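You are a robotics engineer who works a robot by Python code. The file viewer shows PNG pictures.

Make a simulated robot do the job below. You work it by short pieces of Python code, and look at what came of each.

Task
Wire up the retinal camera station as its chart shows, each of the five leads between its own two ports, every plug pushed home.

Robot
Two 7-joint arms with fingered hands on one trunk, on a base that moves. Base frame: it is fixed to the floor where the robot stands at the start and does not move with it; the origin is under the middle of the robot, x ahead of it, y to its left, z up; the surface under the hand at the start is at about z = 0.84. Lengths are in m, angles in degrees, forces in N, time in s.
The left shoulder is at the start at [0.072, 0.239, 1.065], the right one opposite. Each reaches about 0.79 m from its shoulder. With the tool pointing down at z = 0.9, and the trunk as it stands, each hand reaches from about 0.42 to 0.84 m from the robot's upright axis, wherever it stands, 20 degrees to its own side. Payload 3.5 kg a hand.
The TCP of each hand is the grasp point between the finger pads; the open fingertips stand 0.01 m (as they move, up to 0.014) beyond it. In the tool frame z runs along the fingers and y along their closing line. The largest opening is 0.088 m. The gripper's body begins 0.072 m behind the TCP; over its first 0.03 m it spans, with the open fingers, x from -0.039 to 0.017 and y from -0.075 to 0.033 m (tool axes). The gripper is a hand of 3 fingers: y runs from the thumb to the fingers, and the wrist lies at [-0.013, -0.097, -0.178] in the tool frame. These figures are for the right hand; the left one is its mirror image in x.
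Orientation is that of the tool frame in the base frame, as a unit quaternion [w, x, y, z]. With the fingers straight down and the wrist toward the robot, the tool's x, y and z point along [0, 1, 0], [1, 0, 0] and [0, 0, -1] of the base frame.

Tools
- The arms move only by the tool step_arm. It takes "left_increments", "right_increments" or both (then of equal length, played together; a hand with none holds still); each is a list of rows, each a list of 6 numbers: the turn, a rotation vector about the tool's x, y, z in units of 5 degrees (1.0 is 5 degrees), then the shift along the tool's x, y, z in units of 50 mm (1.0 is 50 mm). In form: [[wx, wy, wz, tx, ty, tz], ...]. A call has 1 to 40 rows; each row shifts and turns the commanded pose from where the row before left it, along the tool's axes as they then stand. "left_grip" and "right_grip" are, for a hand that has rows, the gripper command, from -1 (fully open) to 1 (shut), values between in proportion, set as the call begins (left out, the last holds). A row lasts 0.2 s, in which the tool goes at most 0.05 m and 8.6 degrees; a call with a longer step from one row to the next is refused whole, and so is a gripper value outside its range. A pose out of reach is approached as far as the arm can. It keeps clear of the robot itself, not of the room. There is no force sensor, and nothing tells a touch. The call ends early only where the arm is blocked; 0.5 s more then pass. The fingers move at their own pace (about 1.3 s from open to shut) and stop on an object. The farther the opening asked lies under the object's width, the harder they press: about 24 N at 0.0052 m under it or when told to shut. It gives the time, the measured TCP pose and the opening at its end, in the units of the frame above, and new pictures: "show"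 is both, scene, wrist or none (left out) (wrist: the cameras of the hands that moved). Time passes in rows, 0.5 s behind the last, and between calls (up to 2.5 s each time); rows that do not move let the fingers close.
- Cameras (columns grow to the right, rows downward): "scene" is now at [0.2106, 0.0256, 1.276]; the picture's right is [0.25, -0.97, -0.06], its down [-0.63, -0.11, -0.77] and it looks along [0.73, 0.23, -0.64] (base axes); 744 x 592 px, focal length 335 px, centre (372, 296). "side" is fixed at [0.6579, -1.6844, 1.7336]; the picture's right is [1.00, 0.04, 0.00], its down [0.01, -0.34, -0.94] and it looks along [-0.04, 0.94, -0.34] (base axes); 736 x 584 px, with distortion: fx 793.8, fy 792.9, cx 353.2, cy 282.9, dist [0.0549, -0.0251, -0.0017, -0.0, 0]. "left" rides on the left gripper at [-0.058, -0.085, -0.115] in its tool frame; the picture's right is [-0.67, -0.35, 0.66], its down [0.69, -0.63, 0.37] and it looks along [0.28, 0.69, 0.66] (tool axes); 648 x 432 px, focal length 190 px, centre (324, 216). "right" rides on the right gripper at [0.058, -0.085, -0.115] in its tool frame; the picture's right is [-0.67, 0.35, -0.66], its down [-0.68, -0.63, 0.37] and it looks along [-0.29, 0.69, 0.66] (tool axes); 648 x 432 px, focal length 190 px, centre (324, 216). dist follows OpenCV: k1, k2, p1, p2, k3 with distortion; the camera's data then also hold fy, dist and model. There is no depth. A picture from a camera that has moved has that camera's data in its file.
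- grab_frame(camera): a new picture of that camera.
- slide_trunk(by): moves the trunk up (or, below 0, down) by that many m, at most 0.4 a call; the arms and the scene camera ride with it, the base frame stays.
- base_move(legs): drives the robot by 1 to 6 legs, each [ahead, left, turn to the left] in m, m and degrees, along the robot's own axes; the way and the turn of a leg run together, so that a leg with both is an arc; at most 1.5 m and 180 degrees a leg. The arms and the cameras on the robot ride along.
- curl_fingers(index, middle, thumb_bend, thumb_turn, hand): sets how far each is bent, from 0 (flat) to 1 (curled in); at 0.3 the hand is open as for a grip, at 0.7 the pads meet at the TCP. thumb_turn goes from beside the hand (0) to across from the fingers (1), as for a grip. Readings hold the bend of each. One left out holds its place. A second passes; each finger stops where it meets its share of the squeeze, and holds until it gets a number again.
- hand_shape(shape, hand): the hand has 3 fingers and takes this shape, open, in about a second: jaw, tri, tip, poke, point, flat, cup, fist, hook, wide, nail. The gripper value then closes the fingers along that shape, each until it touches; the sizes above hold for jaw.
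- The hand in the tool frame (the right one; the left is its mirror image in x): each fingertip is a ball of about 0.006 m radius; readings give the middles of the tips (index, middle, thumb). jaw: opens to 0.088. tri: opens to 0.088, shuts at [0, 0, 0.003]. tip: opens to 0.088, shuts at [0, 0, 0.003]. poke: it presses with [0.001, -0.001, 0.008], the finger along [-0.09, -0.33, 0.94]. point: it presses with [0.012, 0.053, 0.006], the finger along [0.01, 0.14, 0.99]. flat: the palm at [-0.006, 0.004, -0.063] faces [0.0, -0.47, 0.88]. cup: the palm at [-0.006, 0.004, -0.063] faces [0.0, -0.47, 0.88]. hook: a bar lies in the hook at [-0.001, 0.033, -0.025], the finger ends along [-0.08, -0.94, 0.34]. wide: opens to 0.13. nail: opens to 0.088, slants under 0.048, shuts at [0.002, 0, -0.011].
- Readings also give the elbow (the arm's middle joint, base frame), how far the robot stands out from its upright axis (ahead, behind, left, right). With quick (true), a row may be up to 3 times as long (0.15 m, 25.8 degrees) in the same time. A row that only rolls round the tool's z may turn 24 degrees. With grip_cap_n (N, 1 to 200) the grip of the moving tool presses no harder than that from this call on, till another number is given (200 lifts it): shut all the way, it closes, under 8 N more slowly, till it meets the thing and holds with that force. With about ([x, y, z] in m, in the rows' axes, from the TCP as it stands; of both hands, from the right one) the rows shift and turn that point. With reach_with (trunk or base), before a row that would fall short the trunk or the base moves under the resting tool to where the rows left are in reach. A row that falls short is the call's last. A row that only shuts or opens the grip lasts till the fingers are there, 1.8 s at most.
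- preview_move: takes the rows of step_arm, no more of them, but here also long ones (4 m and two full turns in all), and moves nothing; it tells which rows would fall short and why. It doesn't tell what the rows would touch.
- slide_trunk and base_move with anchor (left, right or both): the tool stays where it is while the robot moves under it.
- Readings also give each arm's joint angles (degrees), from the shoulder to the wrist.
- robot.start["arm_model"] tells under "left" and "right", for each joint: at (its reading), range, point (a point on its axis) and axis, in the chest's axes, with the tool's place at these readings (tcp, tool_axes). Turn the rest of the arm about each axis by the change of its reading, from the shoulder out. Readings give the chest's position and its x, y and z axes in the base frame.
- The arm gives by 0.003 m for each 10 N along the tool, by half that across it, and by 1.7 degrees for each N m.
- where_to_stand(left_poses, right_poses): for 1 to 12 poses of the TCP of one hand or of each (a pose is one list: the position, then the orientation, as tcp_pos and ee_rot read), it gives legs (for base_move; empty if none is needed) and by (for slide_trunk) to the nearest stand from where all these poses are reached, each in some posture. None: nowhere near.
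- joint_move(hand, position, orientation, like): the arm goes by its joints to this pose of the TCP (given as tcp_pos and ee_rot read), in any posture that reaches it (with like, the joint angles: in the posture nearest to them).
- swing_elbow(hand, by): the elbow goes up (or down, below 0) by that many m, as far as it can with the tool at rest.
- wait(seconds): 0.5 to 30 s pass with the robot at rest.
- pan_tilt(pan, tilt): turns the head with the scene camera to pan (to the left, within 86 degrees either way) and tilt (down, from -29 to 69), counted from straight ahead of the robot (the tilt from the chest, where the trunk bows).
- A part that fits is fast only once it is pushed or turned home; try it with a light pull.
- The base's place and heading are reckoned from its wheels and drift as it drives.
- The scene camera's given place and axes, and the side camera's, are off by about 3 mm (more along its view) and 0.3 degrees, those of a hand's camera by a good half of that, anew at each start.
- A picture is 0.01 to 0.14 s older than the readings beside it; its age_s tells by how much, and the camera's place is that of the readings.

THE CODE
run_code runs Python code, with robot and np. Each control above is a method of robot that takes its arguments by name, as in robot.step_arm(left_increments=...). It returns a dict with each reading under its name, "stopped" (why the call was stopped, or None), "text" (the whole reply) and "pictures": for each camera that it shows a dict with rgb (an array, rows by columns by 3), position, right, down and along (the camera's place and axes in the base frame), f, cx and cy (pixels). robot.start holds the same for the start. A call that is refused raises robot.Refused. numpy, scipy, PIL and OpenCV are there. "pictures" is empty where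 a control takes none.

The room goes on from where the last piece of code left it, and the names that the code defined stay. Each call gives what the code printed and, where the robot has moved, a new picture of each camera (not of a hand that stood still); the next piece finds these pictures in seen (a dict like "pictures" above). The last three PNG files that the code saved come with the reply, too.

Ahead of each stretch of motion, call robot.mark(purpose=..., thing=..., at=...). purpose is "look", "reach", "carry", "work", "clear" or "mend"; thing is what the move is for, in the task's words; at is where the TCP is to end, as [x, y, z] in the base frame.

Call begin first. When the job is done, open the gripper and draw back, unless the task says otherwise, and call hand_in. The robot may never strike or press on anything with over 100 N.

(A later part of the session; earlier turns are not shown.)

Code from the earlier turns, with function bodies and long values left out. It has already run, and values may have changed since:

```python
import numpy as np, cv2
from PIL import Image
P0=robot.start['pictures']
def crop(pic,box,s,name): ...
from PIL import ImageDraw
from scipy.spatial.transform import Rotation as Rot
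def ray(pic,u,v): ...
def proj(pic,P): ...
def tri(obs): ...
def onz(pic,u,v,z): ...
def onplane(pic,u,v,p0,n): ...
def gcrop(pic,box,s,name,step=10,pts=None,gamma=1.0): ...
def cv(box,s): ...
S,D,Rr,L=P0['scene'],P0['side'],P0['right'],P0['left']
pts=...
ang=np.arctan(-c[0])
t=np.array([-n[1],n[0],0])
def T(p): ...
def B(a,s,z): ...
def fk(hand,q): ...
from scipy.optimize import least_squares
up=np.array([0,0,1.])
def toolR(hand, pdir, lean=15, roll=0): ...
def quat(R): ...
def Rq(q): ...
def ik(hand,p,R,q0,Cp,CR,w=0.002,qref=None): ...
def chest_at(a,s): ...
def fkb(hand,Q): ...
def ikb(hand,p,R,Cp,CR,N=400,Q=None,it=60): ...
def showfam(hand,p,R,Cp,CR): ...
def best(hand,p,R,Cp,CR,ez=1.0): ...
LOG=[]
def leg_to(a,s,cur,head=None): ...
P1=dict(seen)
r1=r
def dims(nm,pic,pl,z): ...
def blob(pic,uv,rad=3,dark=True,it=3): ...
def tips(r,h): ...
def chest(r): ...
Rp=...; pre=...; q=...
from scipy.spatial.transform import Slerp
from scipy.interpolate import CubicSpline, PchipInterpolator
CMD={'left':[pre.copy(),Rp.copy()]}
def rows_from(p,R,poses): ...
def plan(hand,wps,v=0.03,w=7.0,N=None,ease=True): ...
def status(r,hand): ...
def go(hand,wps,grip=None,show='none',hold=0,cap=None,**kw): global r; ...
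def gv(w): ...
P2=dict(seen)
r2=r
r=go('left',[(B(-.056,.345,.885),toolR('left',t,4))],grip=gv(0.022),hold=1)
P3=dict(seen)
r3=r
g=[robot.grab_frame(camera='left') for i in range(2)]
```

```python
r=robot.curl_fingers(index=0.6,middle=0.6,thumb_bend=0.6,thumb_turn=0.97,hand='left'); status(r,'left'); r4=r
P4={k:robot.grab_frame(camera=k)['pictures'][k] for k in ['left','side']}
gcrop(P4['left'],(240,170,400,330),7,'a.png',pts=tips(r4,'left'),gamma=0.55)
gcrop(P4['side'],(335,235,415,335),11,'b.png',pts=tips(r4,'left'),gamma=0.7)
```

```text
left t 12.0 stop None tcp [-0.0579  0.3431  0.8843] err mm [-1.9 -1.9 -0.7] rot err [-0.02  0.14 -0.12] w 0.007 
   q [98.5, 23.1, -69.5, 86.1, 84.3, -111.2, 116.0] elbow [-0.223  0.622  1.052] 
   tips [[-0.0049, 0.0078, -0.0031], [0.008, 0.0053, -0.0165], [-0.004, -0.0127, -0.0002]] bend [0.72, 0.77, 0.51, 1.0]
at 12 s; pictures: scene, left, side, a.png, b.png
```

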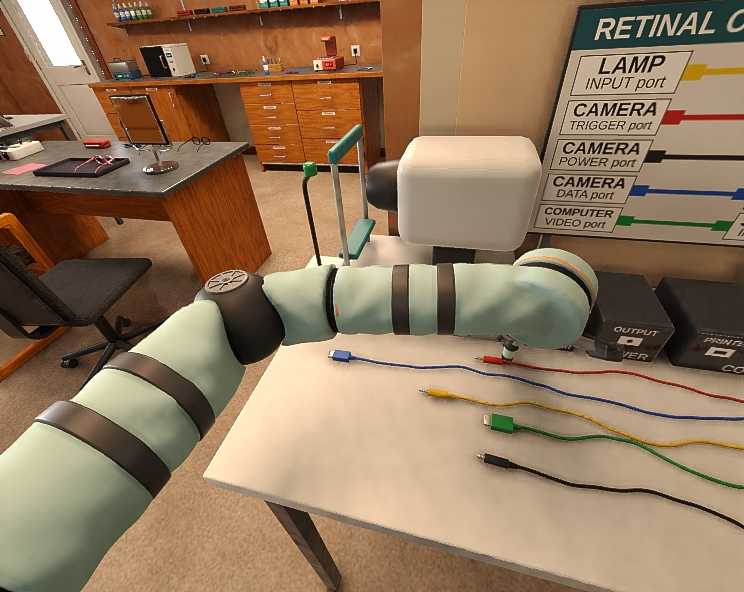

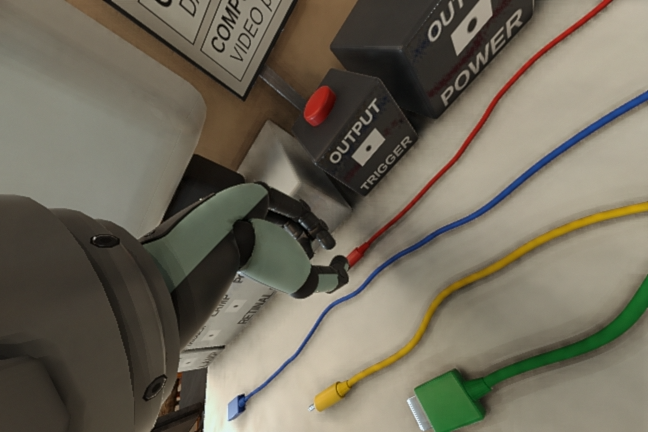

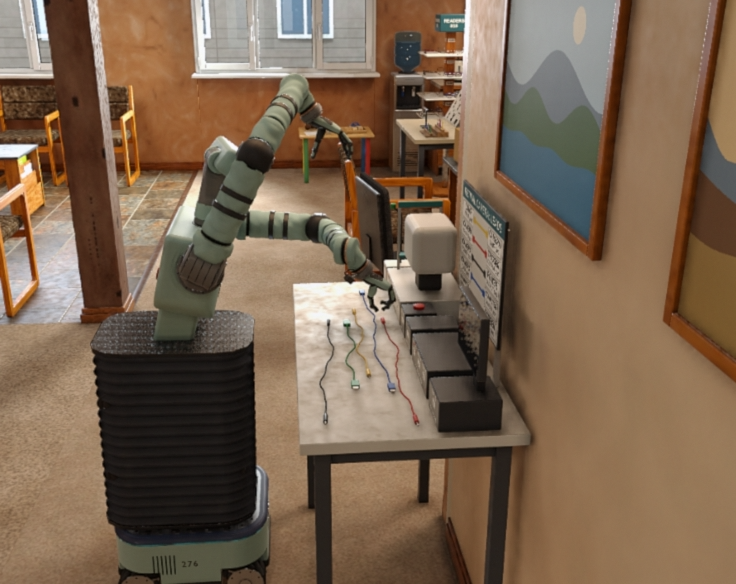

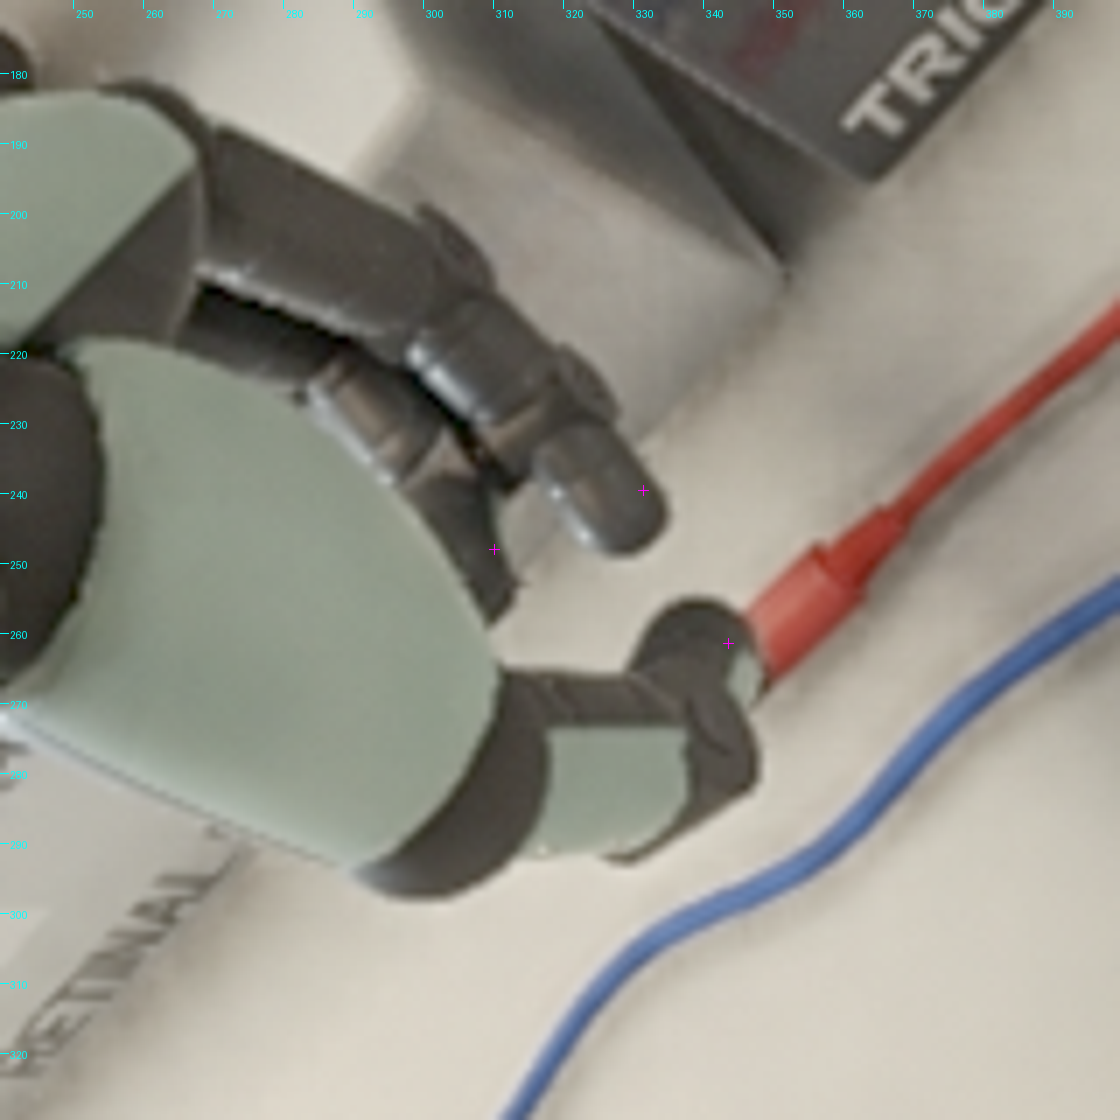

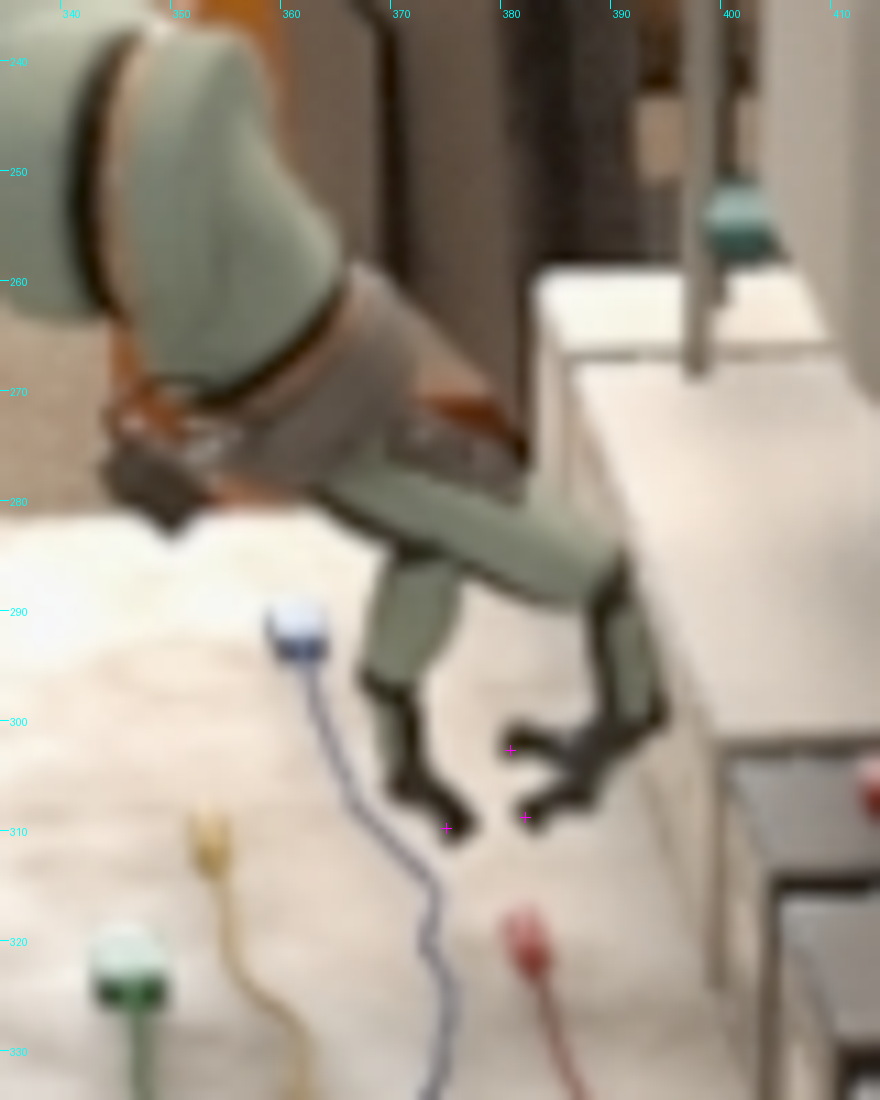

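```python
r=robot.wait(seconds=0.5); status(r,'left'); r4=r
P4={k:robot.grab_frame(camera=k)['pictures'][k] for k in ['left','side']}
gcrop(P4['side'],(335,235,415,335),11,'b.png',pts=tips(r4,'left'),gamma=0.7)
```

```text
left t 12.5 stop None tcp [-0.0579  0.3431  0.8843] err mm [-1.9 -1.9 -0.7] rot err [-0.02  0.14 -0.12] w 0.0179 
   q [98.5, 23.1, -69.5, 86.1, 84.3, -111.2, 116.0] elbow [-0.223  0.622  1.052] 
   tips [[-0.0053, 0.0144, 0.0019], [0.0082, 0.0083, -0.008], [-0.0037, -0.0179, 0.0022]] bend [0.63, 0.73, 0.59, 0.99]
at 12 s; pictures: scene, left, side, b.png
```

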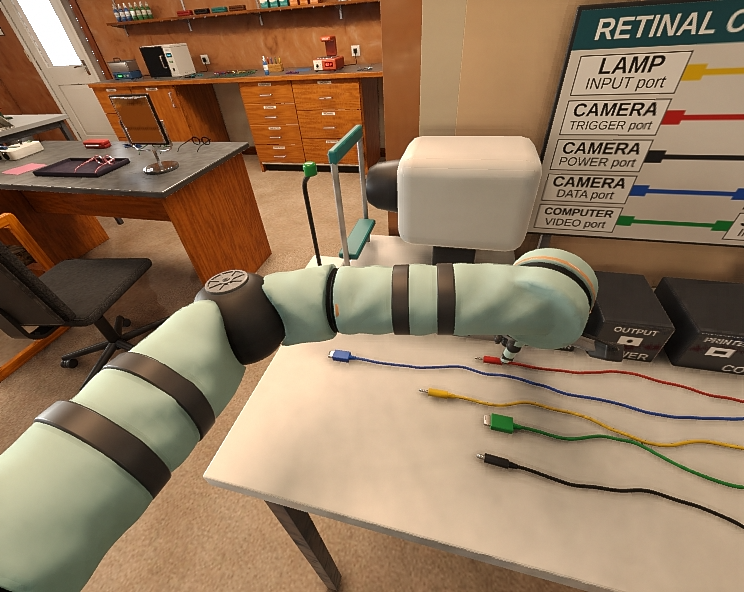

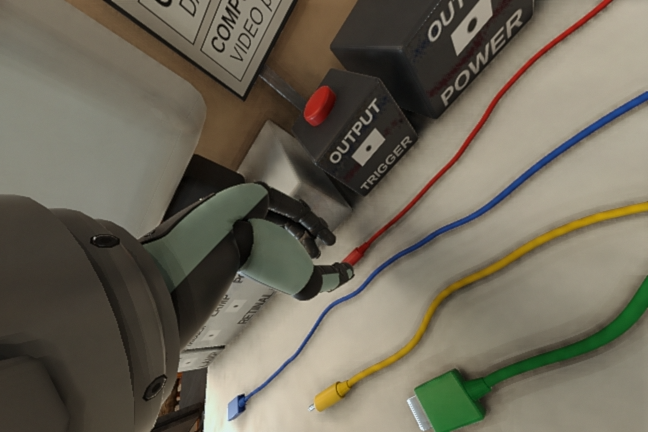

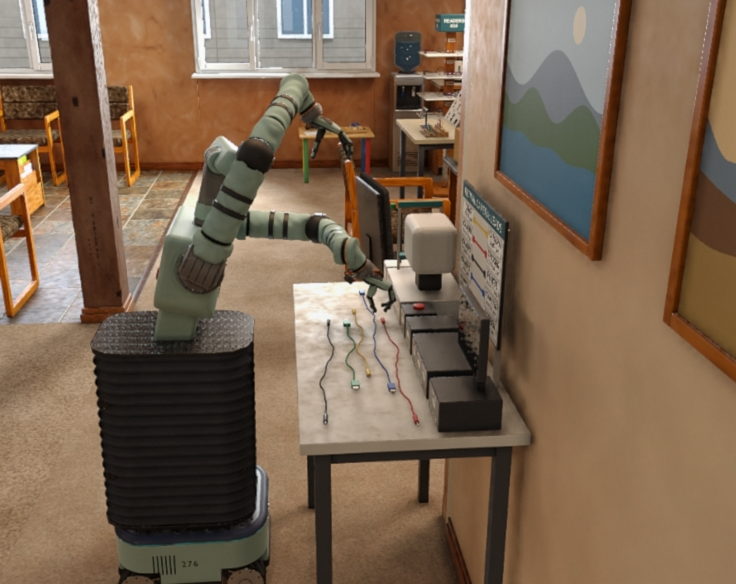

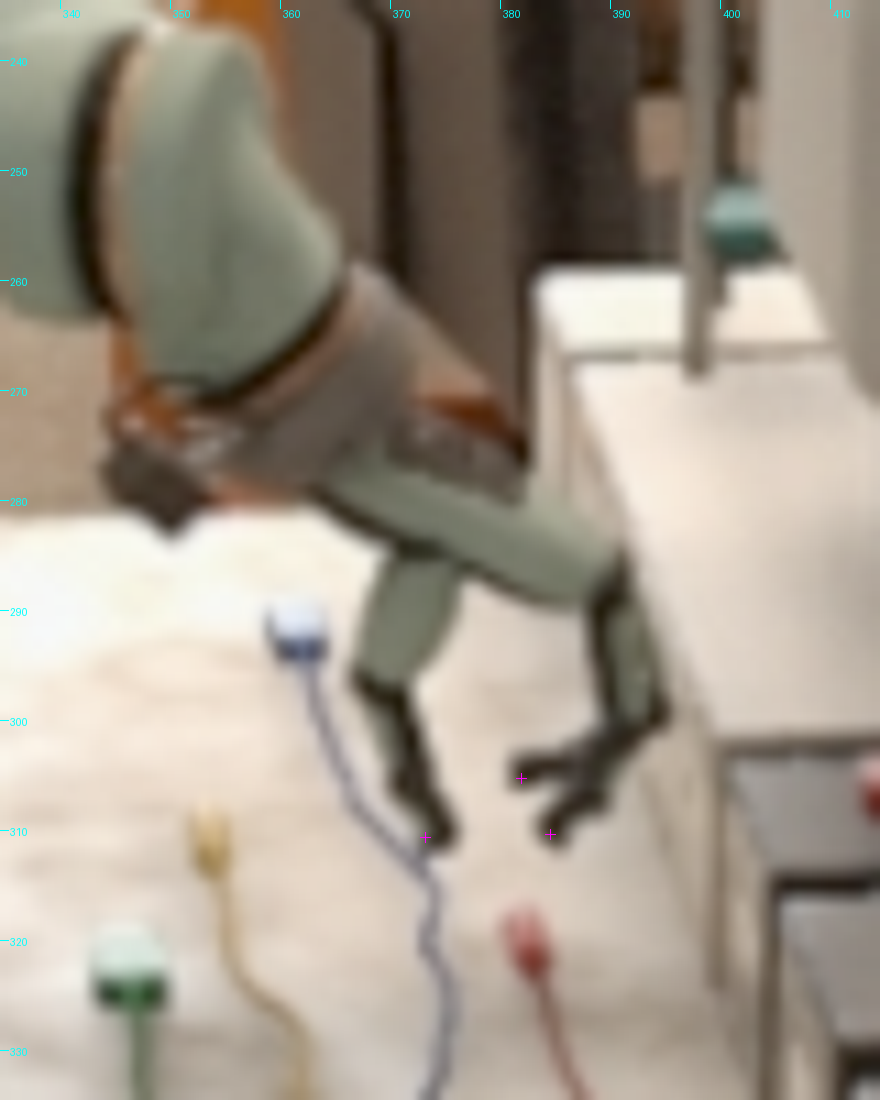

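```python
def montage(items,name,cols=3,gamma=1.0):
    ims=[]
    for it in items:
        pic,c,hw,s=it[:4]; pts=it[4] if len(it)>4 else None
        c=proj(pic,c) if len(c)==3 else c
        box=(int(c[0])-hw,int(c[1])-hw,int(c[0])+hw,int(c[1])+hw)
        gcrop(pic,box,s,'_t.jpg',step=10 if hw>12 else 5,pts=pts,gamma=gamma); ims.append(Image.open('_t.jpg').copy())
    w=max(i.width for i in ims);h=max(i.height for i in ims); rows=(len(ims)+cols-1)//cols
    M=Image.new('RGB',(w*min(cols,len(ims)),h*rows))
    for i,im in enumerate(ims): M.paste(im,((i%cols)*w,(i//cols)*h))
    M.save(name)
montage([(P3['left'],(369,148),28,8),(P3['left'],(472,26),28,8),(P2['left'],(413,131),28,8),(P2['left'],(488,45),28,8),(P2['left'],(370,187),28,8),(P2['left'],(339,222),28,8)],'a.png')
```

```text
at 12 s; pictures: a.png
```

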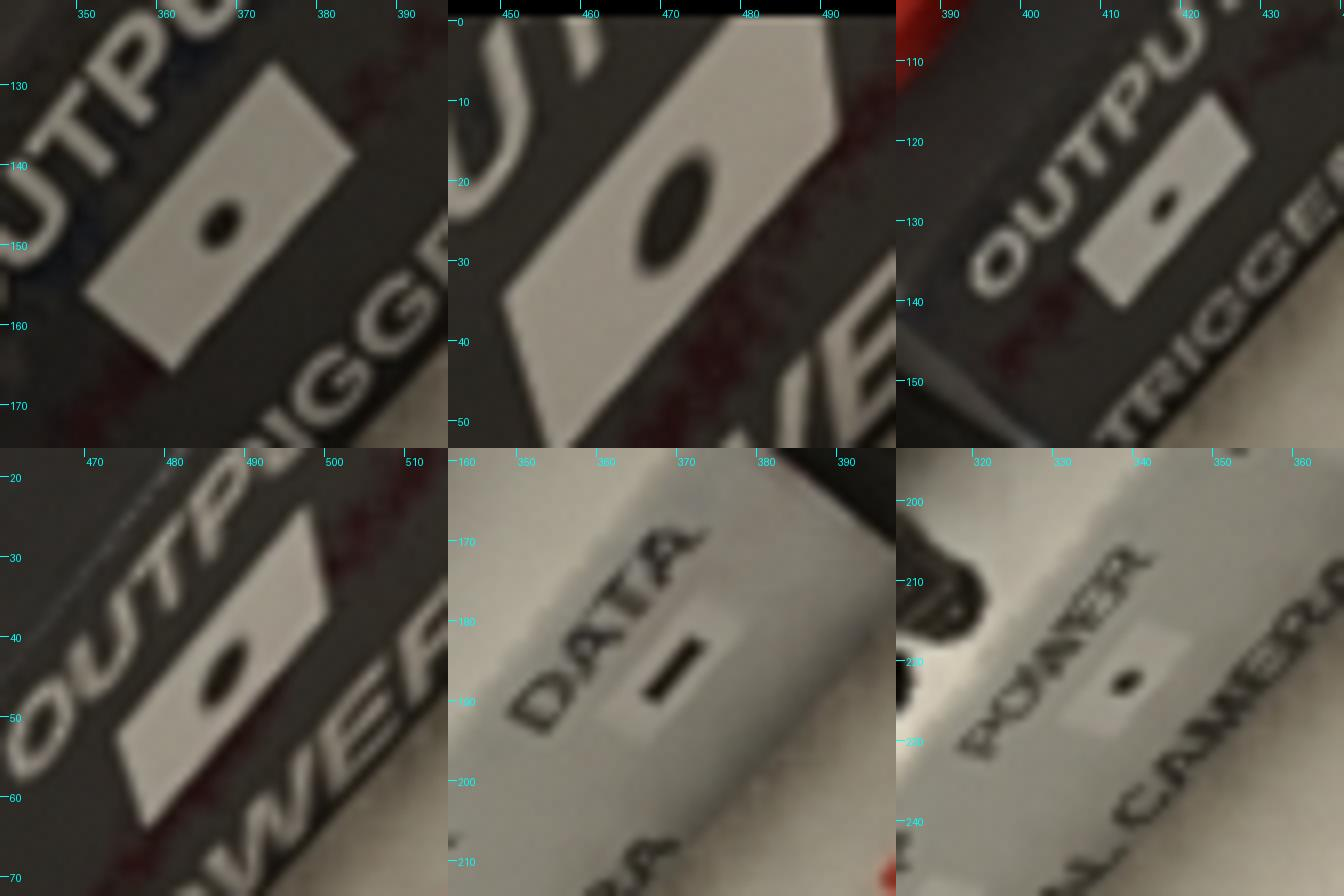

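```python
from scipy.ndimage import map_coordinates, gaussian_filter
PORT={'lamp':(.6735,'j'),'ctrig':(.587,'j'),'clamp':(.5135,'j'),'cpow':(.439,'b'),'cdata':(.3646,'u'),'trig':(.2699,'j'),'pow':(.1682,'b'),'print':(.0583,'u'),'ccam':(-.0126,'u'),'video':(-.0829,'h'),'screen':(-.2132,'h')}
PN=list(PORT)
def M4(R,p): M=np.eye(4); M[:3,:3]=R; M[:3,3]=p; return M
def Gof(pic):
    R=np.array([pic['right'],pic['down'],pic['along']]).T; U,_,V=np.linalg.svd(R); return M4(U@V,pic['position'])
def X6(x): return M4(Rot.from_rotvec(x[3:]).as_matrix(),x[:3])
CAL={'E':{k:np.zeros(6) for k in ['left','right','scene']},'dM':{k:np.zeros(6) for k in ['left','right']},
     'st':{0:np.array([0,0,0.]),1:np.array([-.005,-.007,0])},'s':{k:v[0] for k,v in PORT.items()},'z':0.881,'da':{k:0. for k in PORT}}
def Mnom(h):
    sg=1 if h=='right' else -1
    R=np.array([[-.6705,.349*sg,-.6545*sg],[-.685*sg,-.6295,.3663],[-.2845*sg,.6942,.6612]]).T; U,_,V=np.linalg.svd(R)
    return M4(U@V,[.058*sg,-.085,-.115])
def Wp(a,s,z,st,cal=None):   # station coordinates -> reported base frame at stand st
    da,ds,th=(cal or CAL)['st'][st]; s0=s-0.25
    return B(da+a*np.cos(th)-s0*np.sin(th),ds+0.25+a*np.sin(th)+s0*np.cos(th),z)
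def Tw(p,st,cal=None):
    da,ds,th=(cal or CAL)['st'][st]; a,s,z=T(p); a-=da; s-=ds+0.25
    return np.array([a*np.cos(th)+s*np.sin(th),0.25-a*np.sin(th)+s*np.cos(th),z])
def fix(pic,cam,cal=None):
    C=Gof(pic)@X6((cal or CAL)['E'][cam]); o=dict(pic); o.update(position=C[:3,3],right=C[:3,0],down=C[:3,1],along=C[:3,2]); return o
def toolpose(pic,h,cal=None): return Gof(pic)@np.linalg.inv(Mnom(h)@X6((cal or CAL)['dM'][h]))
def projN(pic,P):
    d=P-pic['position']; z=d@pic['along']
    return np.stack([pic['cx']+pic['f']*(d@pic['right'])/z,pic['cy']+pic['f']*(d@pic['down'])/z],-1),z
def WpN(a,s,z,st):
    o=Wp(0,0,0,st); ea=Wp(1,0,0,st)-o; es=Wp(0,1,0,st)-o
    return o+np.asarray(a)[...,None]*ea+np.asarray(s)[...,None]*es+np.asarray(z)[...,None]*up
def detect(pic,cam,st,k,search=8):
    pc=fix(pic,cam); s0=CAL['s'][k]; z0=CAL['z']; res=0.25e-3; kind=PORT[k][1]
    hw={'j':(2.25,2.25),'b':(3.25,3.25),'u':(6.6,2.8),'h':(7.5,2.8)}[kind]
    tw,th=int((hw[0]+4)*4),int((hw[1]+4)*4); m=search*4
    ss,zz=np.meshgrid(np.arange(-tw-m,tw+m+1)*res,np.arange(-th-m,th+m+1)*res)
    uv,dep=projN(pc,WpN(0*ss,s0+ss,z0+zz,st)); H,Wd=pic['rgb'].shape[:2]
    c=uv[m:-m,m:-m]
    if dep.min()<0.03 or c.min()<2 or c[...,0].max()>Wd-3 or c[...,1].max()>H-3: return None
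    g=map_coordinates(pic['rgb'].astype(float).mean(2),[uv[...,1],uv[...,0]],order=3,mode='nearest').astype(np.float32)
    cy,cx=uv.shape[0]//2,uv.shape[1]//2; J=np.array([uv[cy,cx+4]-uv[cy,cx],uv[cy+4,cx]-uv[cy,cx]]).T # px per mm
    sv=np.linalg.svd(J)[1]
    if sv[1]<0.22: return None
    x,y=np.meshgrid(np.arange(-tw,tw+1)/4,np.arange(-th,th+1)/4)
    tm=((x*x+y*y<=hw[0]**2) if kind in 'jb' else ((abs(x)<=hw[0])&(abs(y)<=hw[1]))).astype(np.float32)
    Sg=np.linalg.inv(J.T@J)*0.75**2*16; kx,ky=np.meshgrid(np.arange(-25,26),np.arange(-25,26)); kk=np.stack([kx,ky],-1); K=np.exp(-.5*np.einsum('...i,ij,...j',kk,np.linalg.inv(Sg),kk)); K/=K.sum()
    tm=-cv2.filter2D(tm,-1,K.astype(np.float32),borderType=cv2.BORDER_CONSTANT)
    cc=cv2.matchTemplate(g,tm,cv2.TM_CCOEFF_NORMED); j,i=np.unravel_index(cc.argmax(),cc.shape)
    if cc.max()<0.85 or min(i,j)==0 or max(i,j)==2*m: return None
    di=.5*(cc[j,i-1]-cc[j,i+1])/(cc[j,i-1]-2*cc[j,i]+cc[j,i+1]); dj=.5*(cc[j-1,i]-cc[j+1,i])/(cc[j-1,i]-2*cc[j,i]+cc[j+1,i])
    return proj(pc,Wp(0,s0+(i+di-m)*res,z0+(j+dj-m)*res,st)),cc.max()
SHOTS=[]; TIPOBS=[]; READS=[]
def addshot(pics,st,r=None,cams=('left','right','scene'),search=8,skip=(),verbose=True):
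    for cam in cams:
        if cam not in pics: continue
        d={}
        for k in PN:
            if k in skip: continue
            o=detect(pics[cam],cam,st,k,search)
            if o is not None: d[k]=o[0]
        if verbose: print(cam,{k:np.round(v-proj(fix(pics[cam],cam),Wp(0,CAL['s'][k],CAL['z'],st)),1).tolist() for k,v in d.items()})
        SHOTS.append(({a:b for a,b in pics[cam].items() if a!='rgb'},cam,st,d))
        if r is not None and cam!='scene': READS.append((cam,Gof(pics[cam]),M4(Rq(r[cam+'_ee_rot']),r[cam+'_tcp_pos'])))
addshot(P0,0,robot.start); addshot(P1,1,r1); addshot(P2,1,r2,cams=('left','scene')); addshot(P3,1,r3,cams=('left','scene'))
```

```text
left {}
right {}
scene {'lamp': [0.1, 0.9], 'ctrig': [-0.7, 0.8], 'clamp': [-0.1, 0.8], 'cpow': [-0.1, 0.8], 'cdata': [0.1, 0.8], 'trig': [0.2, 0.8], 'pow': [-0.2, 0.8], 'print': [0.4, 0.7], 'ccam': [0.3, 0.7], 'video': [0.6, 0.7], 'screen': [1.2, 0.7]}
left {'lamp': [0.3, -0.2], 'ctrig': [-0.3, 0.2], 'clamp': [0.1, -0.1], 'cpow': [0.1, -0.4], 'cdata': [-0.0, -0.3]}
right {}
scene {'lamp': [0.4, -0.2], 'ctrig': [-0.5, -0.2], 'clamp': [0.0, -0.2], 'cpow': [0.1, -0.2], 'cdata': [0.2, -0.2], 'trig': [0.2, -0.3], 'pow': [-0.5, -0.5], 'print': [0.2, -0.4]}
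left {'lamp': [-1.6, 1.2], 'clamp': [-2.1, 1.4], 'cpow': [-2.2, 1.2], 'cdata': [-2.4, 1.0], 'trig': [-2.9, 1.0], 'pow': [-4.4, 1.8]}
scene {'lamp': [0.1, -0.0], 'ctrig': [-0.9, -0.3], 'clamp': [-0.4, -0.2], 'cpow': [-0.4, -0.3], 'trig': [-0.3, -0.4], 'pow': [-1.1, -0.7], 'print': [-0.5, -0.7]}
left {'clamp': [-3.0, 2.8], 'trig': [-4.4, 3.0]}
scene {'pow': [-1.1, -0.7], 'print': [-0.5, -0.7]}
at 12 s; pictures: none, as the robot has not moved
```

```python
c7=cv((240,170),7); c7r=cv((260,170),7)
TIPOBS=[('left',r1['left_fingertips'][0],c7(538,301)),('left',r1['left_fingertips'][1],c7(471,368)),('left',r3['left_fingertips'][0],c7(533,453)),('left',r3['left_fingertips'][2],c7(633,689)),
        ('right',robot.start['right_fingertips'][0],c7r(478,290)),('right',robot.start['right_fingertips'][1],c7r(550,358))]
SHOTS[0][3].update({k[2:]:np.array(o[1:]) for k,v in pts.items() if k.startswith('p_') for o in v if o[0] is L})
SHOTS[1][3].update({k[2:]:np.array(o[1:]) for k,v in pts.items() if k.startswith('p_') for o in v if o[0] is Rr})
import copy
def ba(verbose=True):
    global CAL
    sts=[k for k in CAL['st'] if k!=0]
    def unpack(x):
        c={'E':{'left':x[0:6],'right':x[6:12],'scene':x[12:18]},'dM':{'left':x[18:24],'right':x[24:30]},'z':x[30],'s':dict(zip(PN,x[31:42])),'st':{0:np.array([x[42],0,x[43]])}}
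        for i,k in enumerate(sts): c['st'][k]=x[44+3*i:47+3*i]
        return c
    x0=np.r_[CAL['E']['left'],CAL['E']['right'],CAL['E']['scene'],CAL['dM']['left'],CAL['dM']['right'],CAL['z'],[CAL['s'][k] for k in PN],CAL['st'][0][[0,2]],np.ravel([CAL['st'][k] for k in sts])]
    Gs=[Gof(s[0]) for s in SHOTS]; Mn={h:Mnom(h) for h in ('left','right')}
    def res(x,split=False):
        c=unpack(x); o=[];o2=[];o3=[]; E={k:X6(v) for k,v in c['E'].items()}; Mg={h:Mn[h]@X6(c['dM'][h]) for h in Mn}
        for (pic,cam,st,d),G in zip(SHOTS,Gs):
            C=G@E[cam]
            for k,uv in d.items():
                p=C[:3,:3].T@(Wp(0,c['s'][k],c['z'],st,c)-C[:3,3]); o.append((np.array([pic['cx'],pic['cy']])+pic['f']*p[:2]/p[2]-uv)/(0.4 if (st==0 and cam!='scene') else 0.2))
        for h,f,uv in TIPOBS:
            p=np.linalg.inv(Mg[h]@E[h])@np.r_[f,1]; o2.append((np.array([324,216])+190*p[:2]/p[2]-uv)/0.8)
        for h,G,Tt in READS:
            Dm=np.linalg.inv(Tt)@G@np.linalg.inv(Mg[h]); o3.append(np.r_[Dm[:3,3]/.0007,Rot.from_matrix(Dm[:3,:3]).as_rotvec()/.0025])
        pr=np.r_[x[0:12]/np.tile([.0017,.0017,.002,.004,.004,.003],2),x[12:18]/[.003,.003,.004,.005,.005,.005],x[18:30]/np.tile([.001]*3+[.005]*3,2)]
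        if split: return o,o2,o3
        return np.r_[np.ravel(o),np.ravel(o2),np.ravel(o3),pr]
    s=least_squares(res,x0,x_scale=1e-3,loss='soft_l1',f_scale=2.5); CAL=unpack(s.x)
    o,o2,o3=res(s.x,True); sd_=np.sqrt(np.diag(np.linalg.inv(s.jac.T@s.jac)))
    if verbose:
        print('rms ports',np.sqrt(np.mean(np.square(o))).round(2),'tips',np.round(np.array(o2)*.8,1).tolist(),'reads',np.sqrt(np.mean(np.square(o3),0)).round(2))
        for i,k in enumerate(['left','right','scene']): print('E',k,np.round(CAL['E'][k]*1000,1),'+-',np.round(sd_[6*i:6*i+6]*1000,1))
        print('dM',{k:np.round(v*1000,1).tolist() for k,v in CAL['dM'].items()},'z',round(CAL['z'],4),round(sd_[30],4)); print({k:round(float(v),4) for k,v in CAL['s'].items()},{k:np.round(v,4).tolist() for k,v in CAL['st'].items()})
ba()
for pic,cam,st,d in SHOTS: print(cam,st,{k:np.round(v-proj(fix(pic,cam),Wp(0,CAL['s'][k],CAL['z'],st)),1).tolist() for k,v in d.items()})
```

```text
rms ports 0.81 tips [[-1.2, 0.2], [-0.1, -0.5], [0.1, -0.4], [1.8, 0.6], [0.7, -0.6], [-0.7, -0.3]] reads [0.62 0.66 0.96 0.49 0.65 0.45]
E left [ 3.7 -2.8  2.  -4.8  0.6 -0.6] +- [0.5 0.5 1.1 1.5 1.1 0.8]
E right [ 2.2  0.4 -2.9 -3.4 -3.2 -4.7] +- [0.9 0.8 1.7 2.  2.2 1.7]
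E scene [ 2.   5.9  1.8  7.5 -3.3 -4.6] +- [0.9 1.9 1.1 3.2 1.5 1.3]
dM {'left': [-1.2, 0.4, 0.2, 0.1, -0.5, 0.1], 'right': [-0.2, -0.8, 0.3, 1.0, 0.7, -0.1]} z 0.8807 0.0008
{'lamp': 0.669, 'ctrig': 0.5847, 'clamp': 0.5107, 'cpow': 0.4365, 'cdata': 0.3623, 'trig': 0.2683, 'pow': 0.168, 'print': 0.0578, 'ccam': -0.0126, 'video': -0.0827, 'screen': -0.2136} {0: [-0.0047, 0.0, 0.0069], 1: [-0.0045, -0.0042, 0.0065]}
left 0 {'ctrig': [0.2, -0.8], 'clamp': [-0.0, -0.3], 'cpow': [-0.1, 0.0], 'cdata': [-0.2, 0.0], 'trig': [-0.3, -0.1], 'pow': [-0.2, -0.2], 'print': [-0.0, -0.2], 'ccam': [-0.3, -0.0], 'video': [-0.3, 0.4], 'screen': [-0.7, -0.1]}
right 0 {'ctrig': [0.2, 0.1], 'clamp': [0.1, -0.1], 'cpow': [0.3, 0.1], 'cdata': [-0.4, 0.0], 'trig': [-0.4, -0.3], 'pow': [-0.1, 0.2], 'print': [-0.2, -0.5], 'ccam': [0.1, -0.2], 'video': [-0.2, -0.1], 'screen': [0.0, -0.1]}
scene 0 {'lamp': [0.1, 0.1], 'ctrig': [-0.0, 0.0], 'clamp': [0.0, 0.1], 'cpow': [-0.1, 0.1], 'cdata': [-0.1, 0.1], 'trig': [0.0, 0.1], 'pow': [-0.0, 0.1], 'print': [0.0, 0.1], 'ccam': [0.0, 0.1], 'video': [0.1, 0.1], 'screen': [0.1, 0.1]}
left 1 {'lamp': [0.2, 0.0], 'ctrig': [0.1, 0.1], 'clamp': [0.2, 0.1], 'cpow': [0.2, -0.0], 'cdata': [0.1, 0.3]}
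right 1 {}
scene 1 {'lamp': [0.1, -0.2], 'ctrig': [0.1, -0.1], 'clamp': [0.2, -0.1], 'cpow': [0.2, -0.1], 'cdata': [0.2, 0.0], 'trig': [0.4, 0.0], 'pow': [0.4, 0.1], 'print': [0.5, 0.2]}
left 1 {'lamp': [-0.2, 0.0], 'clamp': [-0.2, -0.0], 'cpow': [-0.2, -0.1], 'cdata': [-0.1, -0.1], 'trig': [-0.1, -0.3], 'pow': [-0.2, -0.4]}
scene 1 {'lamp': [-0.1, -0.1], 'ctrig': [-0.3, -0.1], 'clamp': [-0.2, -0.1], 'cpow': [-0.3, -0.1], 'trig': [-0.2, -0.0], 'pow': [-0.2, -0.1], 'print': [-0.2, -0.0]}
left 1 {'clamp': [0.3, 0.2], 'trig': [0.3, 0.5]}
scene 1 {'pow': [-0.2, -0.1], 'print': [-0.2, -0.0]}
at 12 s; pictures: none, as the robot has not moved
```

```python
from scipy.optimize import minimize
GEO={'red':dict(k='r',w=.010,pin=.014,pw=.0035),'yellow':dict(k='r',w=.010,pin=.014,pw=.0035),'black':dict(k='r',w=.011,pin=.010,pw=.0055),
     'blue':dict(k='f',w=.016,h=.008,pin=.010,pw=.012,ph=.0045),'green':dict(k='f',w=.020,h=.010,pin=.009,pw=.014,ph=.0045)}
def ring(x,rad): th=np.linspace(0,2*np.pi,24,endpoint=False); return np.c_[np.full(24,x),rad*np.cos(th),rad*np.sin(th)]
def rect(x,w,h): return np.array([[x,-w/2,-h/2],[x,w/2,-h/2],[x,w/2,h/2],[x,-w/2,h/2]])
def parts(col,g=None):
    g=g or GEO[col]; Lb=g.get('L',.028)
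    sec=(lambda x:ring(x,g['w']/2)) if g['k']=='r' else (lambda x:rect(x,g['w'],g['h']))
    ps=(lambda x:ring(x,g['pw']/2)) if g['k']=='r' else (lambda x:rect(x,g['pw'],g['ph']))
    return [(sec(0),sec(-Lb)),(ring(-Lb,g.get('r1',.0037)),ring(-Lb-.011,g.get('r2',.0024))),(ps(0),ps(g['pin']))]
def plugM(p,yaw,pitch=0,roll=0):  # yaw: from the port axis n, to the left, degrees
    return M4(Rot.from_euler('ZYX',[np.degrees(ang)+yaw,-pitch,roll],degrees=True).as_matrix(),p)
def softmask(rgb,col):
    a=rgb.astype(float)+6; s=a.sum(2); r_,g_,b_=[a[...,i]/s for i in range(3)]
    if col=='red': return r_-g_
    if col=='blue': return b_-r_
    if col=='green': return g_-r_
    if col=='yellow': return (r_+g_)/2-b_
    return -s/765
def hulls(pc,M,col,g=None): 
    return [projN(pc,np.vstack(p)@M[:3,:3].T+M[:3,3])[0] for p in parts(col,g)]
def edgefit(views,col,mk,x0,scale,use=(0,1),g=None,prior=None,rounds=3,skipf=None,reach=2.5):
    # views: calibrated pictures; mk(x,i)->plug pose in view i. Edges are sought along the outline's normals.
    x=np.array(x0,float); x0=x.copy()
    for rd in range(rounds):
        E=[]
        for vi,pc in enumerate(views):
            gg=g(x) if g else None
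            Hs=hulls(pc,mk(x,vi),col,gg); img=gaussian_filter(pc['rgb'].astype(float),(.4,.4,0)); 
            for pi in use:
                hi=cv2.convexHull(Hs[pi].astype(np.float32),returnPoints=False)[:,0]; cen=Hs[pi].mean(0)
                for i,j in zip(hi,np.roll(hi,-1)):
                    d=Hs[pi][j]-Hs[pi][i]; ln=np.linalg.norm(d)
                    if ln<.05: continue
                    nn=np.array([d[1],-d[0]])/ln; nn*=np.sign(nn@(Hs[pi][i]-cen)); m=max(1,int(ln))
                    for f in (np.arange(m)+.5)/m:
                        p=Hs[pi][i]+f*d
                        if any(cv2.pointPolygonTest(cv2.convexHull(Hs[k].astype(np.float32)),tuple(map(float,p)),True)>-1.3 for k in range(3) if k!=pi): continue
                        if pi==1 and i>=24 and j>=24: continue
                        if skipf and skipf(vi,p): continue
                        tt=np.arange(-reach-1,reach+1.01,.2); q=p+tt[:,None]*nn
                        pr=np.stack([map_coordinates(img[...,c],[q[:,1],q[:,0]],order=1,mode='nearest') for c in range(3)],-1)
                        if col=='black': f_=-pr.mean(1); thr=25
                        else:
                            ch={'red':[1,-1,0],'blue':[-1,0,1],'green':[-1,1,0],'yellow':[.5,.5,-1]}[col]; f_=pr@np.array(ch,float); thr=18
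                        gr=-np.gradient(f_); k=np.argmax(gr[5:-5])+5
                        drop=f_[max(k-6,0)]-f_[min(k+6,len(f_)-1)]
                        if drop<thr or pr[min(k+8,len(f_)-1)].mean()<0.55*np.median(img[max(0,int(p[1])-25):int(p[1])+25,max(0,int(p[0])-25):int(p[0])+25].mean(2)): continue
                        w=np.clip(gr[max(k-5,0):k+6],0,None)**2; te=(w*tt[max(k-5,0):k+6]).sum()/w.sum()
                        E.append((vi,pi,i,j,f,p+te*nn,nn,min(1,ln/m)**.5))
        def res(z):
            gg=g(z) if g else None; HH=[hulls(pc,mk(z,vi),col,gg) for vi,pc in enumerate(views)]
            o=[w*((HH[vi][pi][i]*(1-f)+HH[vi][pi][j]*f-e)@nn)/.3 for vi,pi,i,j,f,e,nn,w in E]
            return np.r_[o,(z-x0)/np.array(prior if prior is not None else np.array(scale)*10)]
        s=least_squares(res,x,x_scale=scale,loss='cauchy'); x=s.x
    sd_=np.sqrt(np.diag(np.linalg.inv(s.jac.T@s.jac)))
    print('edges',[sum(e[0]==i for e in E) for i in range(len(views))],'med',np.round(np.median(abs(s.fun[:len(E)]))*.3,2) if E else None,'x',np.round(x,4),'sd',np.round(sd_,4))
    return x
def overlay(items,name,cols=3,gamma=0.8,size=450):
    ims=[]
    for pc,M,col,hw,*ex in items:
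        Hs=hulls(pc,M,col); c=proj(pc,M[:3,3]-0.008*M[:3,0]); box=(int(c[0])-hw,int(c[1])-hw,int(c[0])+hw,int(c[1])+hw); s=max(1,size//(2*hw))
        a=(255*(pc['rgb']/255.)**gamma).astype(np.uint8); im=Image.fromarray(a).crop(box).resize((2*hw*s,2*hw*s),Image.BICUBIC); d=ImageDraw.Draw(im)
        for H in Hs:
            h=(cv2.convexHull(H.astype(np.float32))[:,0]-box[:2]+.5)*s; d.line([tuple(p) for p in np.vstack([h,h[:1]])],fill=(0,255,255))
        for p in (ex[0] if ex else []):
            X,Y=(proj(pc,p)-box[:2]+.5)*s; d.line([X-5,Y,X+5,Y],fill=(255,0,255));d.line([X,Y-5,X,Y+5],fill=(255,0,255))
        d.text((2,2),f'{box[:2]} x{s}',fill=(255,255,0)); ims.append(im)
    w=max(i.width for i in ims);rows=(len(ims)+cols-1)//cols; Mo=Image.new('RGB',(w*min(cols,len(ims)),w*rows))
    for i,im in enumerate(ims): Mo.paste(im,((i%cols)*w,(i//cols)*w))
    Mo.save(name)
V=[fix(P1['scene'],'scene'),fix(P1['left'],'left'),fix(P2['left'],'left'),fix(P3['left'],'left')]
mk=lambda x,i:plugM(B(*x[:3]),x[3],x[4])
gf=lambda x:dict(GEO['red'],w=x[5],L=x[6],r1=x[7],r2=x[8])
xr=edgefit(V,'red',mk,[-.049,.363,.845,90,0,.010,.028,.0037,.0024],[.001]*3+[1,1]+[.0005]*4,g=gf)
xy=edgefit(V,'yellow',mk,[-.128,.441,.845,90,0,.010,.028,.0037,.0024],[.001]*3+[1,1]+[.0005]*4,g=gf)
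overlay([(v,mk(xr,0),'red',hw) for v,hw in zip(V[1:],[22,25,32])]+[(v,mk(xy,0),'yellow',hw) for v,hw in zip(V[1:],[22,25,32])],'a.png')
```

```text
edges [49, 36, 59, 64] med 0.22 x [-5.14000e-02  3.63000e-01  8.47700e-01  9.07166e+01  5.12900e-01
  9.50000e-03  2.63000e-02  3.60000e-03  2.10000e-03] sd [6.0000e-04 3.0000e-04 8.0000e-04 1.4584e+00 2.1523e+00 1.0000e-04
 9.0000e-04 3.0000e-04 3.0000e-04]
edges [42, 39, 46, 65] med 0.16 x [-1.27700e-01  4.39600e-01  8.45100e-01  9.04142e+01  7.90000e-02
  1.02000e-02  2.54000e-02  3.70000e-03  2.30000e-03] sd [1.000e-04 3.000e-04 3.000e-04 2.515e-01 8.057e-01 1.000e-04 5.000e-04
 3.000e-04 2.000e-04]
at 12 s; pictures: a.png
```

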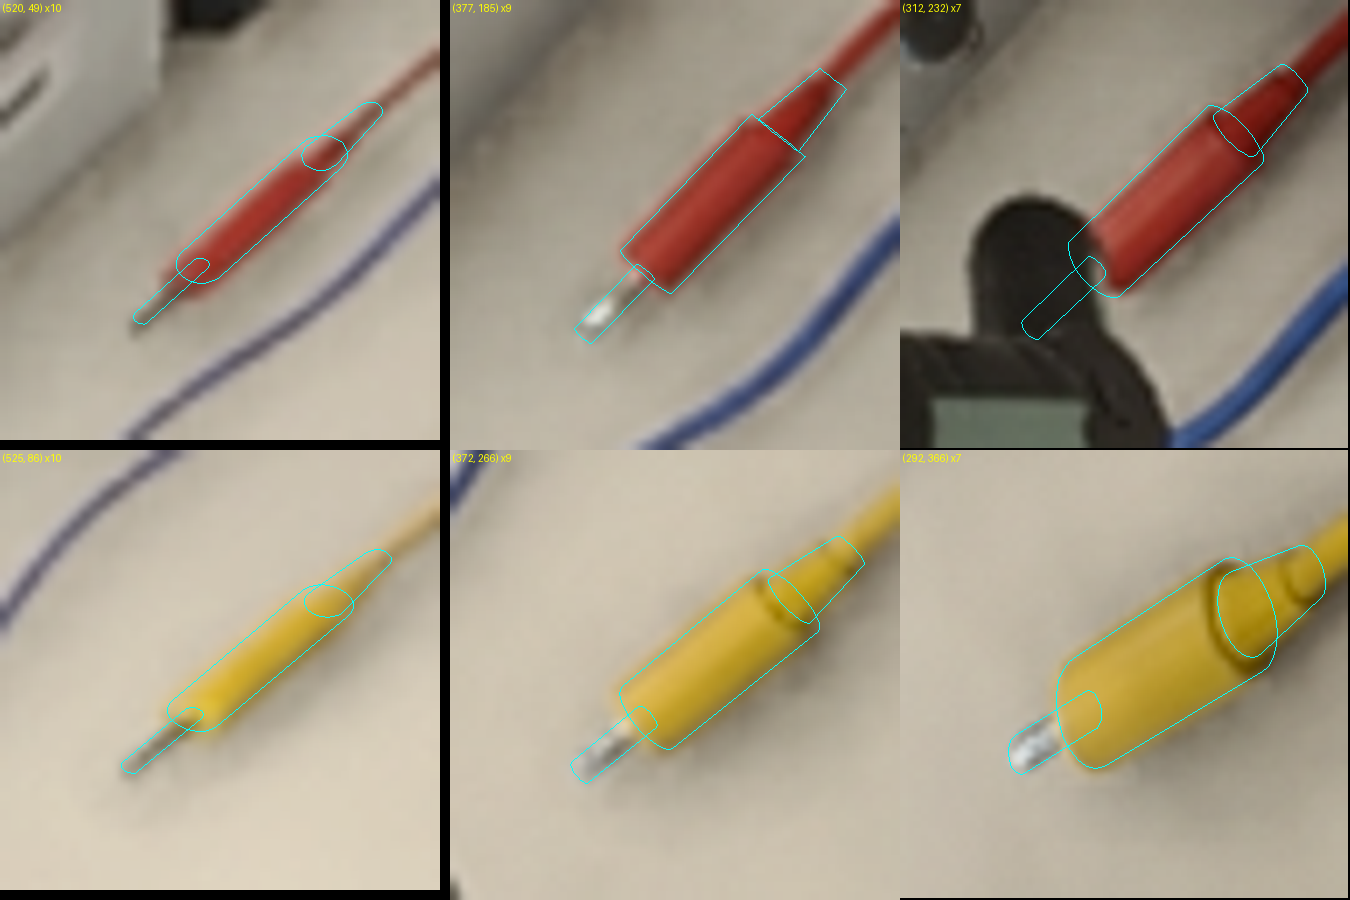

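```python
for c in ('red','yellow'): GEO[c].update(L=.026,r1=.0037,r2=.0023)
ZT=0.8401
mk=lambda x,i:plugM(B(x[0],x[1],ZT+.005),x[2])
xr=edgefit(V,'red',mk,[-.049,.363,90],[.001,.001,1]); Mred=mk(xr,0)
print('face',T(Wp(0,.35,.88,1)))
def hand_now(h):
    pic=robot.grab_frame(camera=h)['pictures'][h]; Tt=toolpose(pic,h); pc,Rc=CMD[h]
    print('cam-derived err mm',np.round((T(Tt[:3,3])-T(pc))*1000,1),np.round(np.degrees(Rot.from_matrix(Rc.T@Tt[:3,:3]).as_rotvec()),2)); return pic,Tt
pic,Tt=hand_now('left')
robot.mark(purpose='reach',thing='red lead, left plug',at=B(-.052,.344,.85).tolist())
Rg=toolR('left',Mred[:3,0],9,-2)
go('left',[(B(-.068,.345,.885),Rg)],N=2)
r=robot.hand_shape(shape='jaw',hand='left'); status(r,'left')
go('left',[(B(-.066,.345,.880),Rg),(B(-.053,.345,.868),Rg)],grip=gv(.022),N=6)
pic,Tt=hand_now('left')
```

```text
edges [47, 34, 55, 61] med 0.26 x [-4.97000e-02  3.63200e-01  9.03174e+01] sd [1.000e-04 3.000e-04 3.328e-01]
face [-0.00516023  0.34577125  0.88      ]
cam-derived err mm [-1.2 -2.1 -1.7] [-0.    0.2  -0.14]
left t 13.4 stop None tcp [-0.0687  0.3449  0.8849] err mm [-0.7 -0.1 -0.1] rot err [-0.25 -0.05  0.24] w 0.0203 
   q [100.5, 21.9, -72.4, 87.8, 86.5, -117.0, 120.5] elbow [-0.227  0.615  1.062] 
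   tips [[-0.0047, 0.0171, 0.0029], [0.0095, 0.0162, 0.0024], [-0.0032, -0.0189, 0.0022]] bend [0.6, 0.61, 0.59, 0.99]
left t 14.3 stop None tcp [-0.0687  0.345   0.8848] err mm [-0.7  0.  -0.2] rot err [-0.25 -0.05  0.24] w 0.0824 
   q [100.5, 21.9, -72.4, 87.7, 86.5, -117.0, 120.5] elbow [-0.227  0.615  1.062] 
   tips [[-0.0044, 0.0475, 0.0032], [0.0087, 0.0485, 0.004], [0.0002, -0.0493, 0.0021]] bend [0.32, 0.31, 0.33, 0.97]
left t 15.9 stop None tcp [-0.0534  0.3438  0.8686] err mm [-0.4 -1.2  0.6] rot err [-0.   -0.11  0.26] w 0.0222 
   q [98.6, 20.5, -72.6, 83.4, 82.0, -112.8, 116.0] elbow [-0.225  0.604  1.046] 
   tips [[-0.004, 0.0131, 0.0022], [0.0095, 0.0162, 0.0018], [-0.0001, -0.0123, 0.0012]] bend [0.65, 0.61, 0.61, 1.0]
cam-derived err mm [-0.  -1.8 -0.5] [-0.05 -0.13  0.2 ]
at 16 s; pictures: scene, left, side
```

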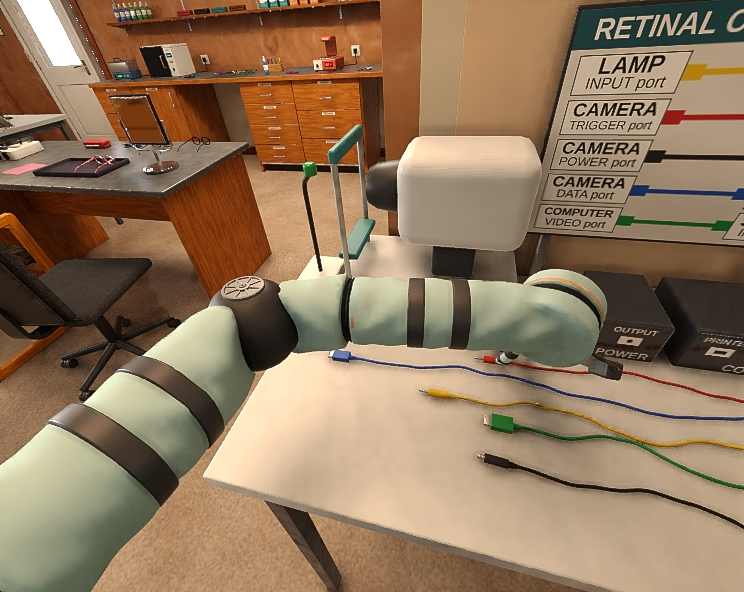

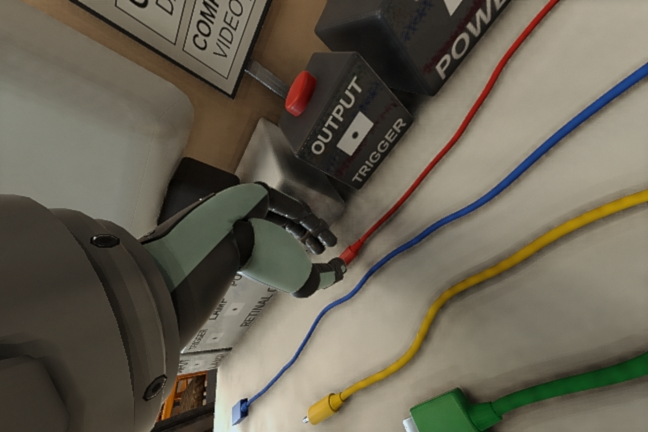

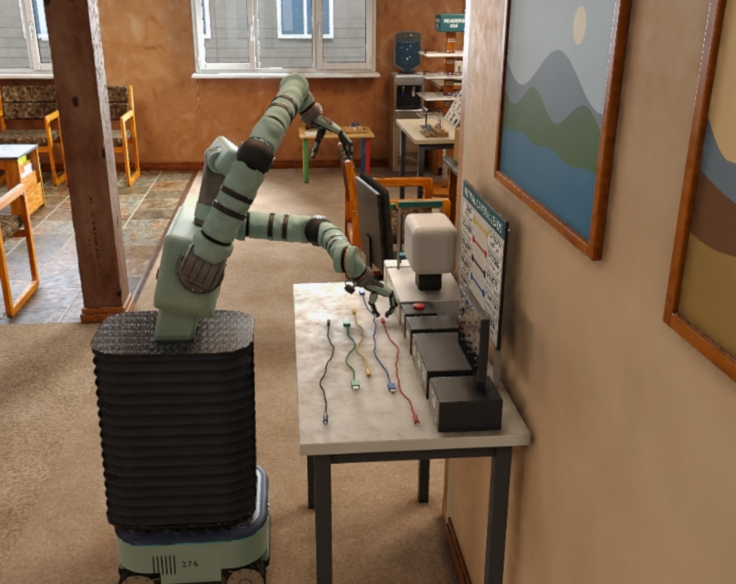

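```python
r=robot.wait(seconds=0.5); status(r,'left'); r5=r
P5={k:robot.grab_frame(camera=k)['pictures'][k] for k in ['left','side','scene']}
def tipsT(r,h,Tt): return [Tt[:3,:3]@np.array(x)+Tt[:3,3] for x in r[h+'_fingertips']]
Tt=toolpose(P5['left'],'left'); print(np.round([T(x) for x in tipsT(r5,'left',Tt)],4))
addshot(P5,1,r5,cams=('left',),search=4)
overlay([(fix(P5['left'],'left'),Mred,'red',40,tipsT(r5,'left',Tt))],'a.png',size=900,gamma=.55)
gcrop(P5['side'],(335,245,415,345),11,'b.png',gamma=0.7)
```

```text
left t 16.4 stop None tcp [-0.0534  0.3439  0.8687] err mm [-0.4 -1.1  0.7] rot err [-0.09 -0.04  0.25] w 0.0205 
   q [98.6, 20.5, -72.6, 83.4, 82.0, -112.8, 116.0] elbow [-0.225  0.604  1.046] 
   tips [[-0.0048, 0.0172, 0.0039], [0.0092, 0.0162, 0.0024], [0.0004, -0.0177, 0.0026]] bend [0.6, 0.61, 0.6, 1.0]
[[-0.0357  0.3392  0.8636]
 [-0.0368  0.3528  0.8672]
 [-0.0706  0.3441  0.8644]]
left {'lamp': [0.3, 0.3], 'ctrig': [0.3, 0.3], 'clamp': [0.3, 0.2], 'trig': [0.4, -0.6]}
at 16 s; pictures: scene, side, a.png, b.png
```

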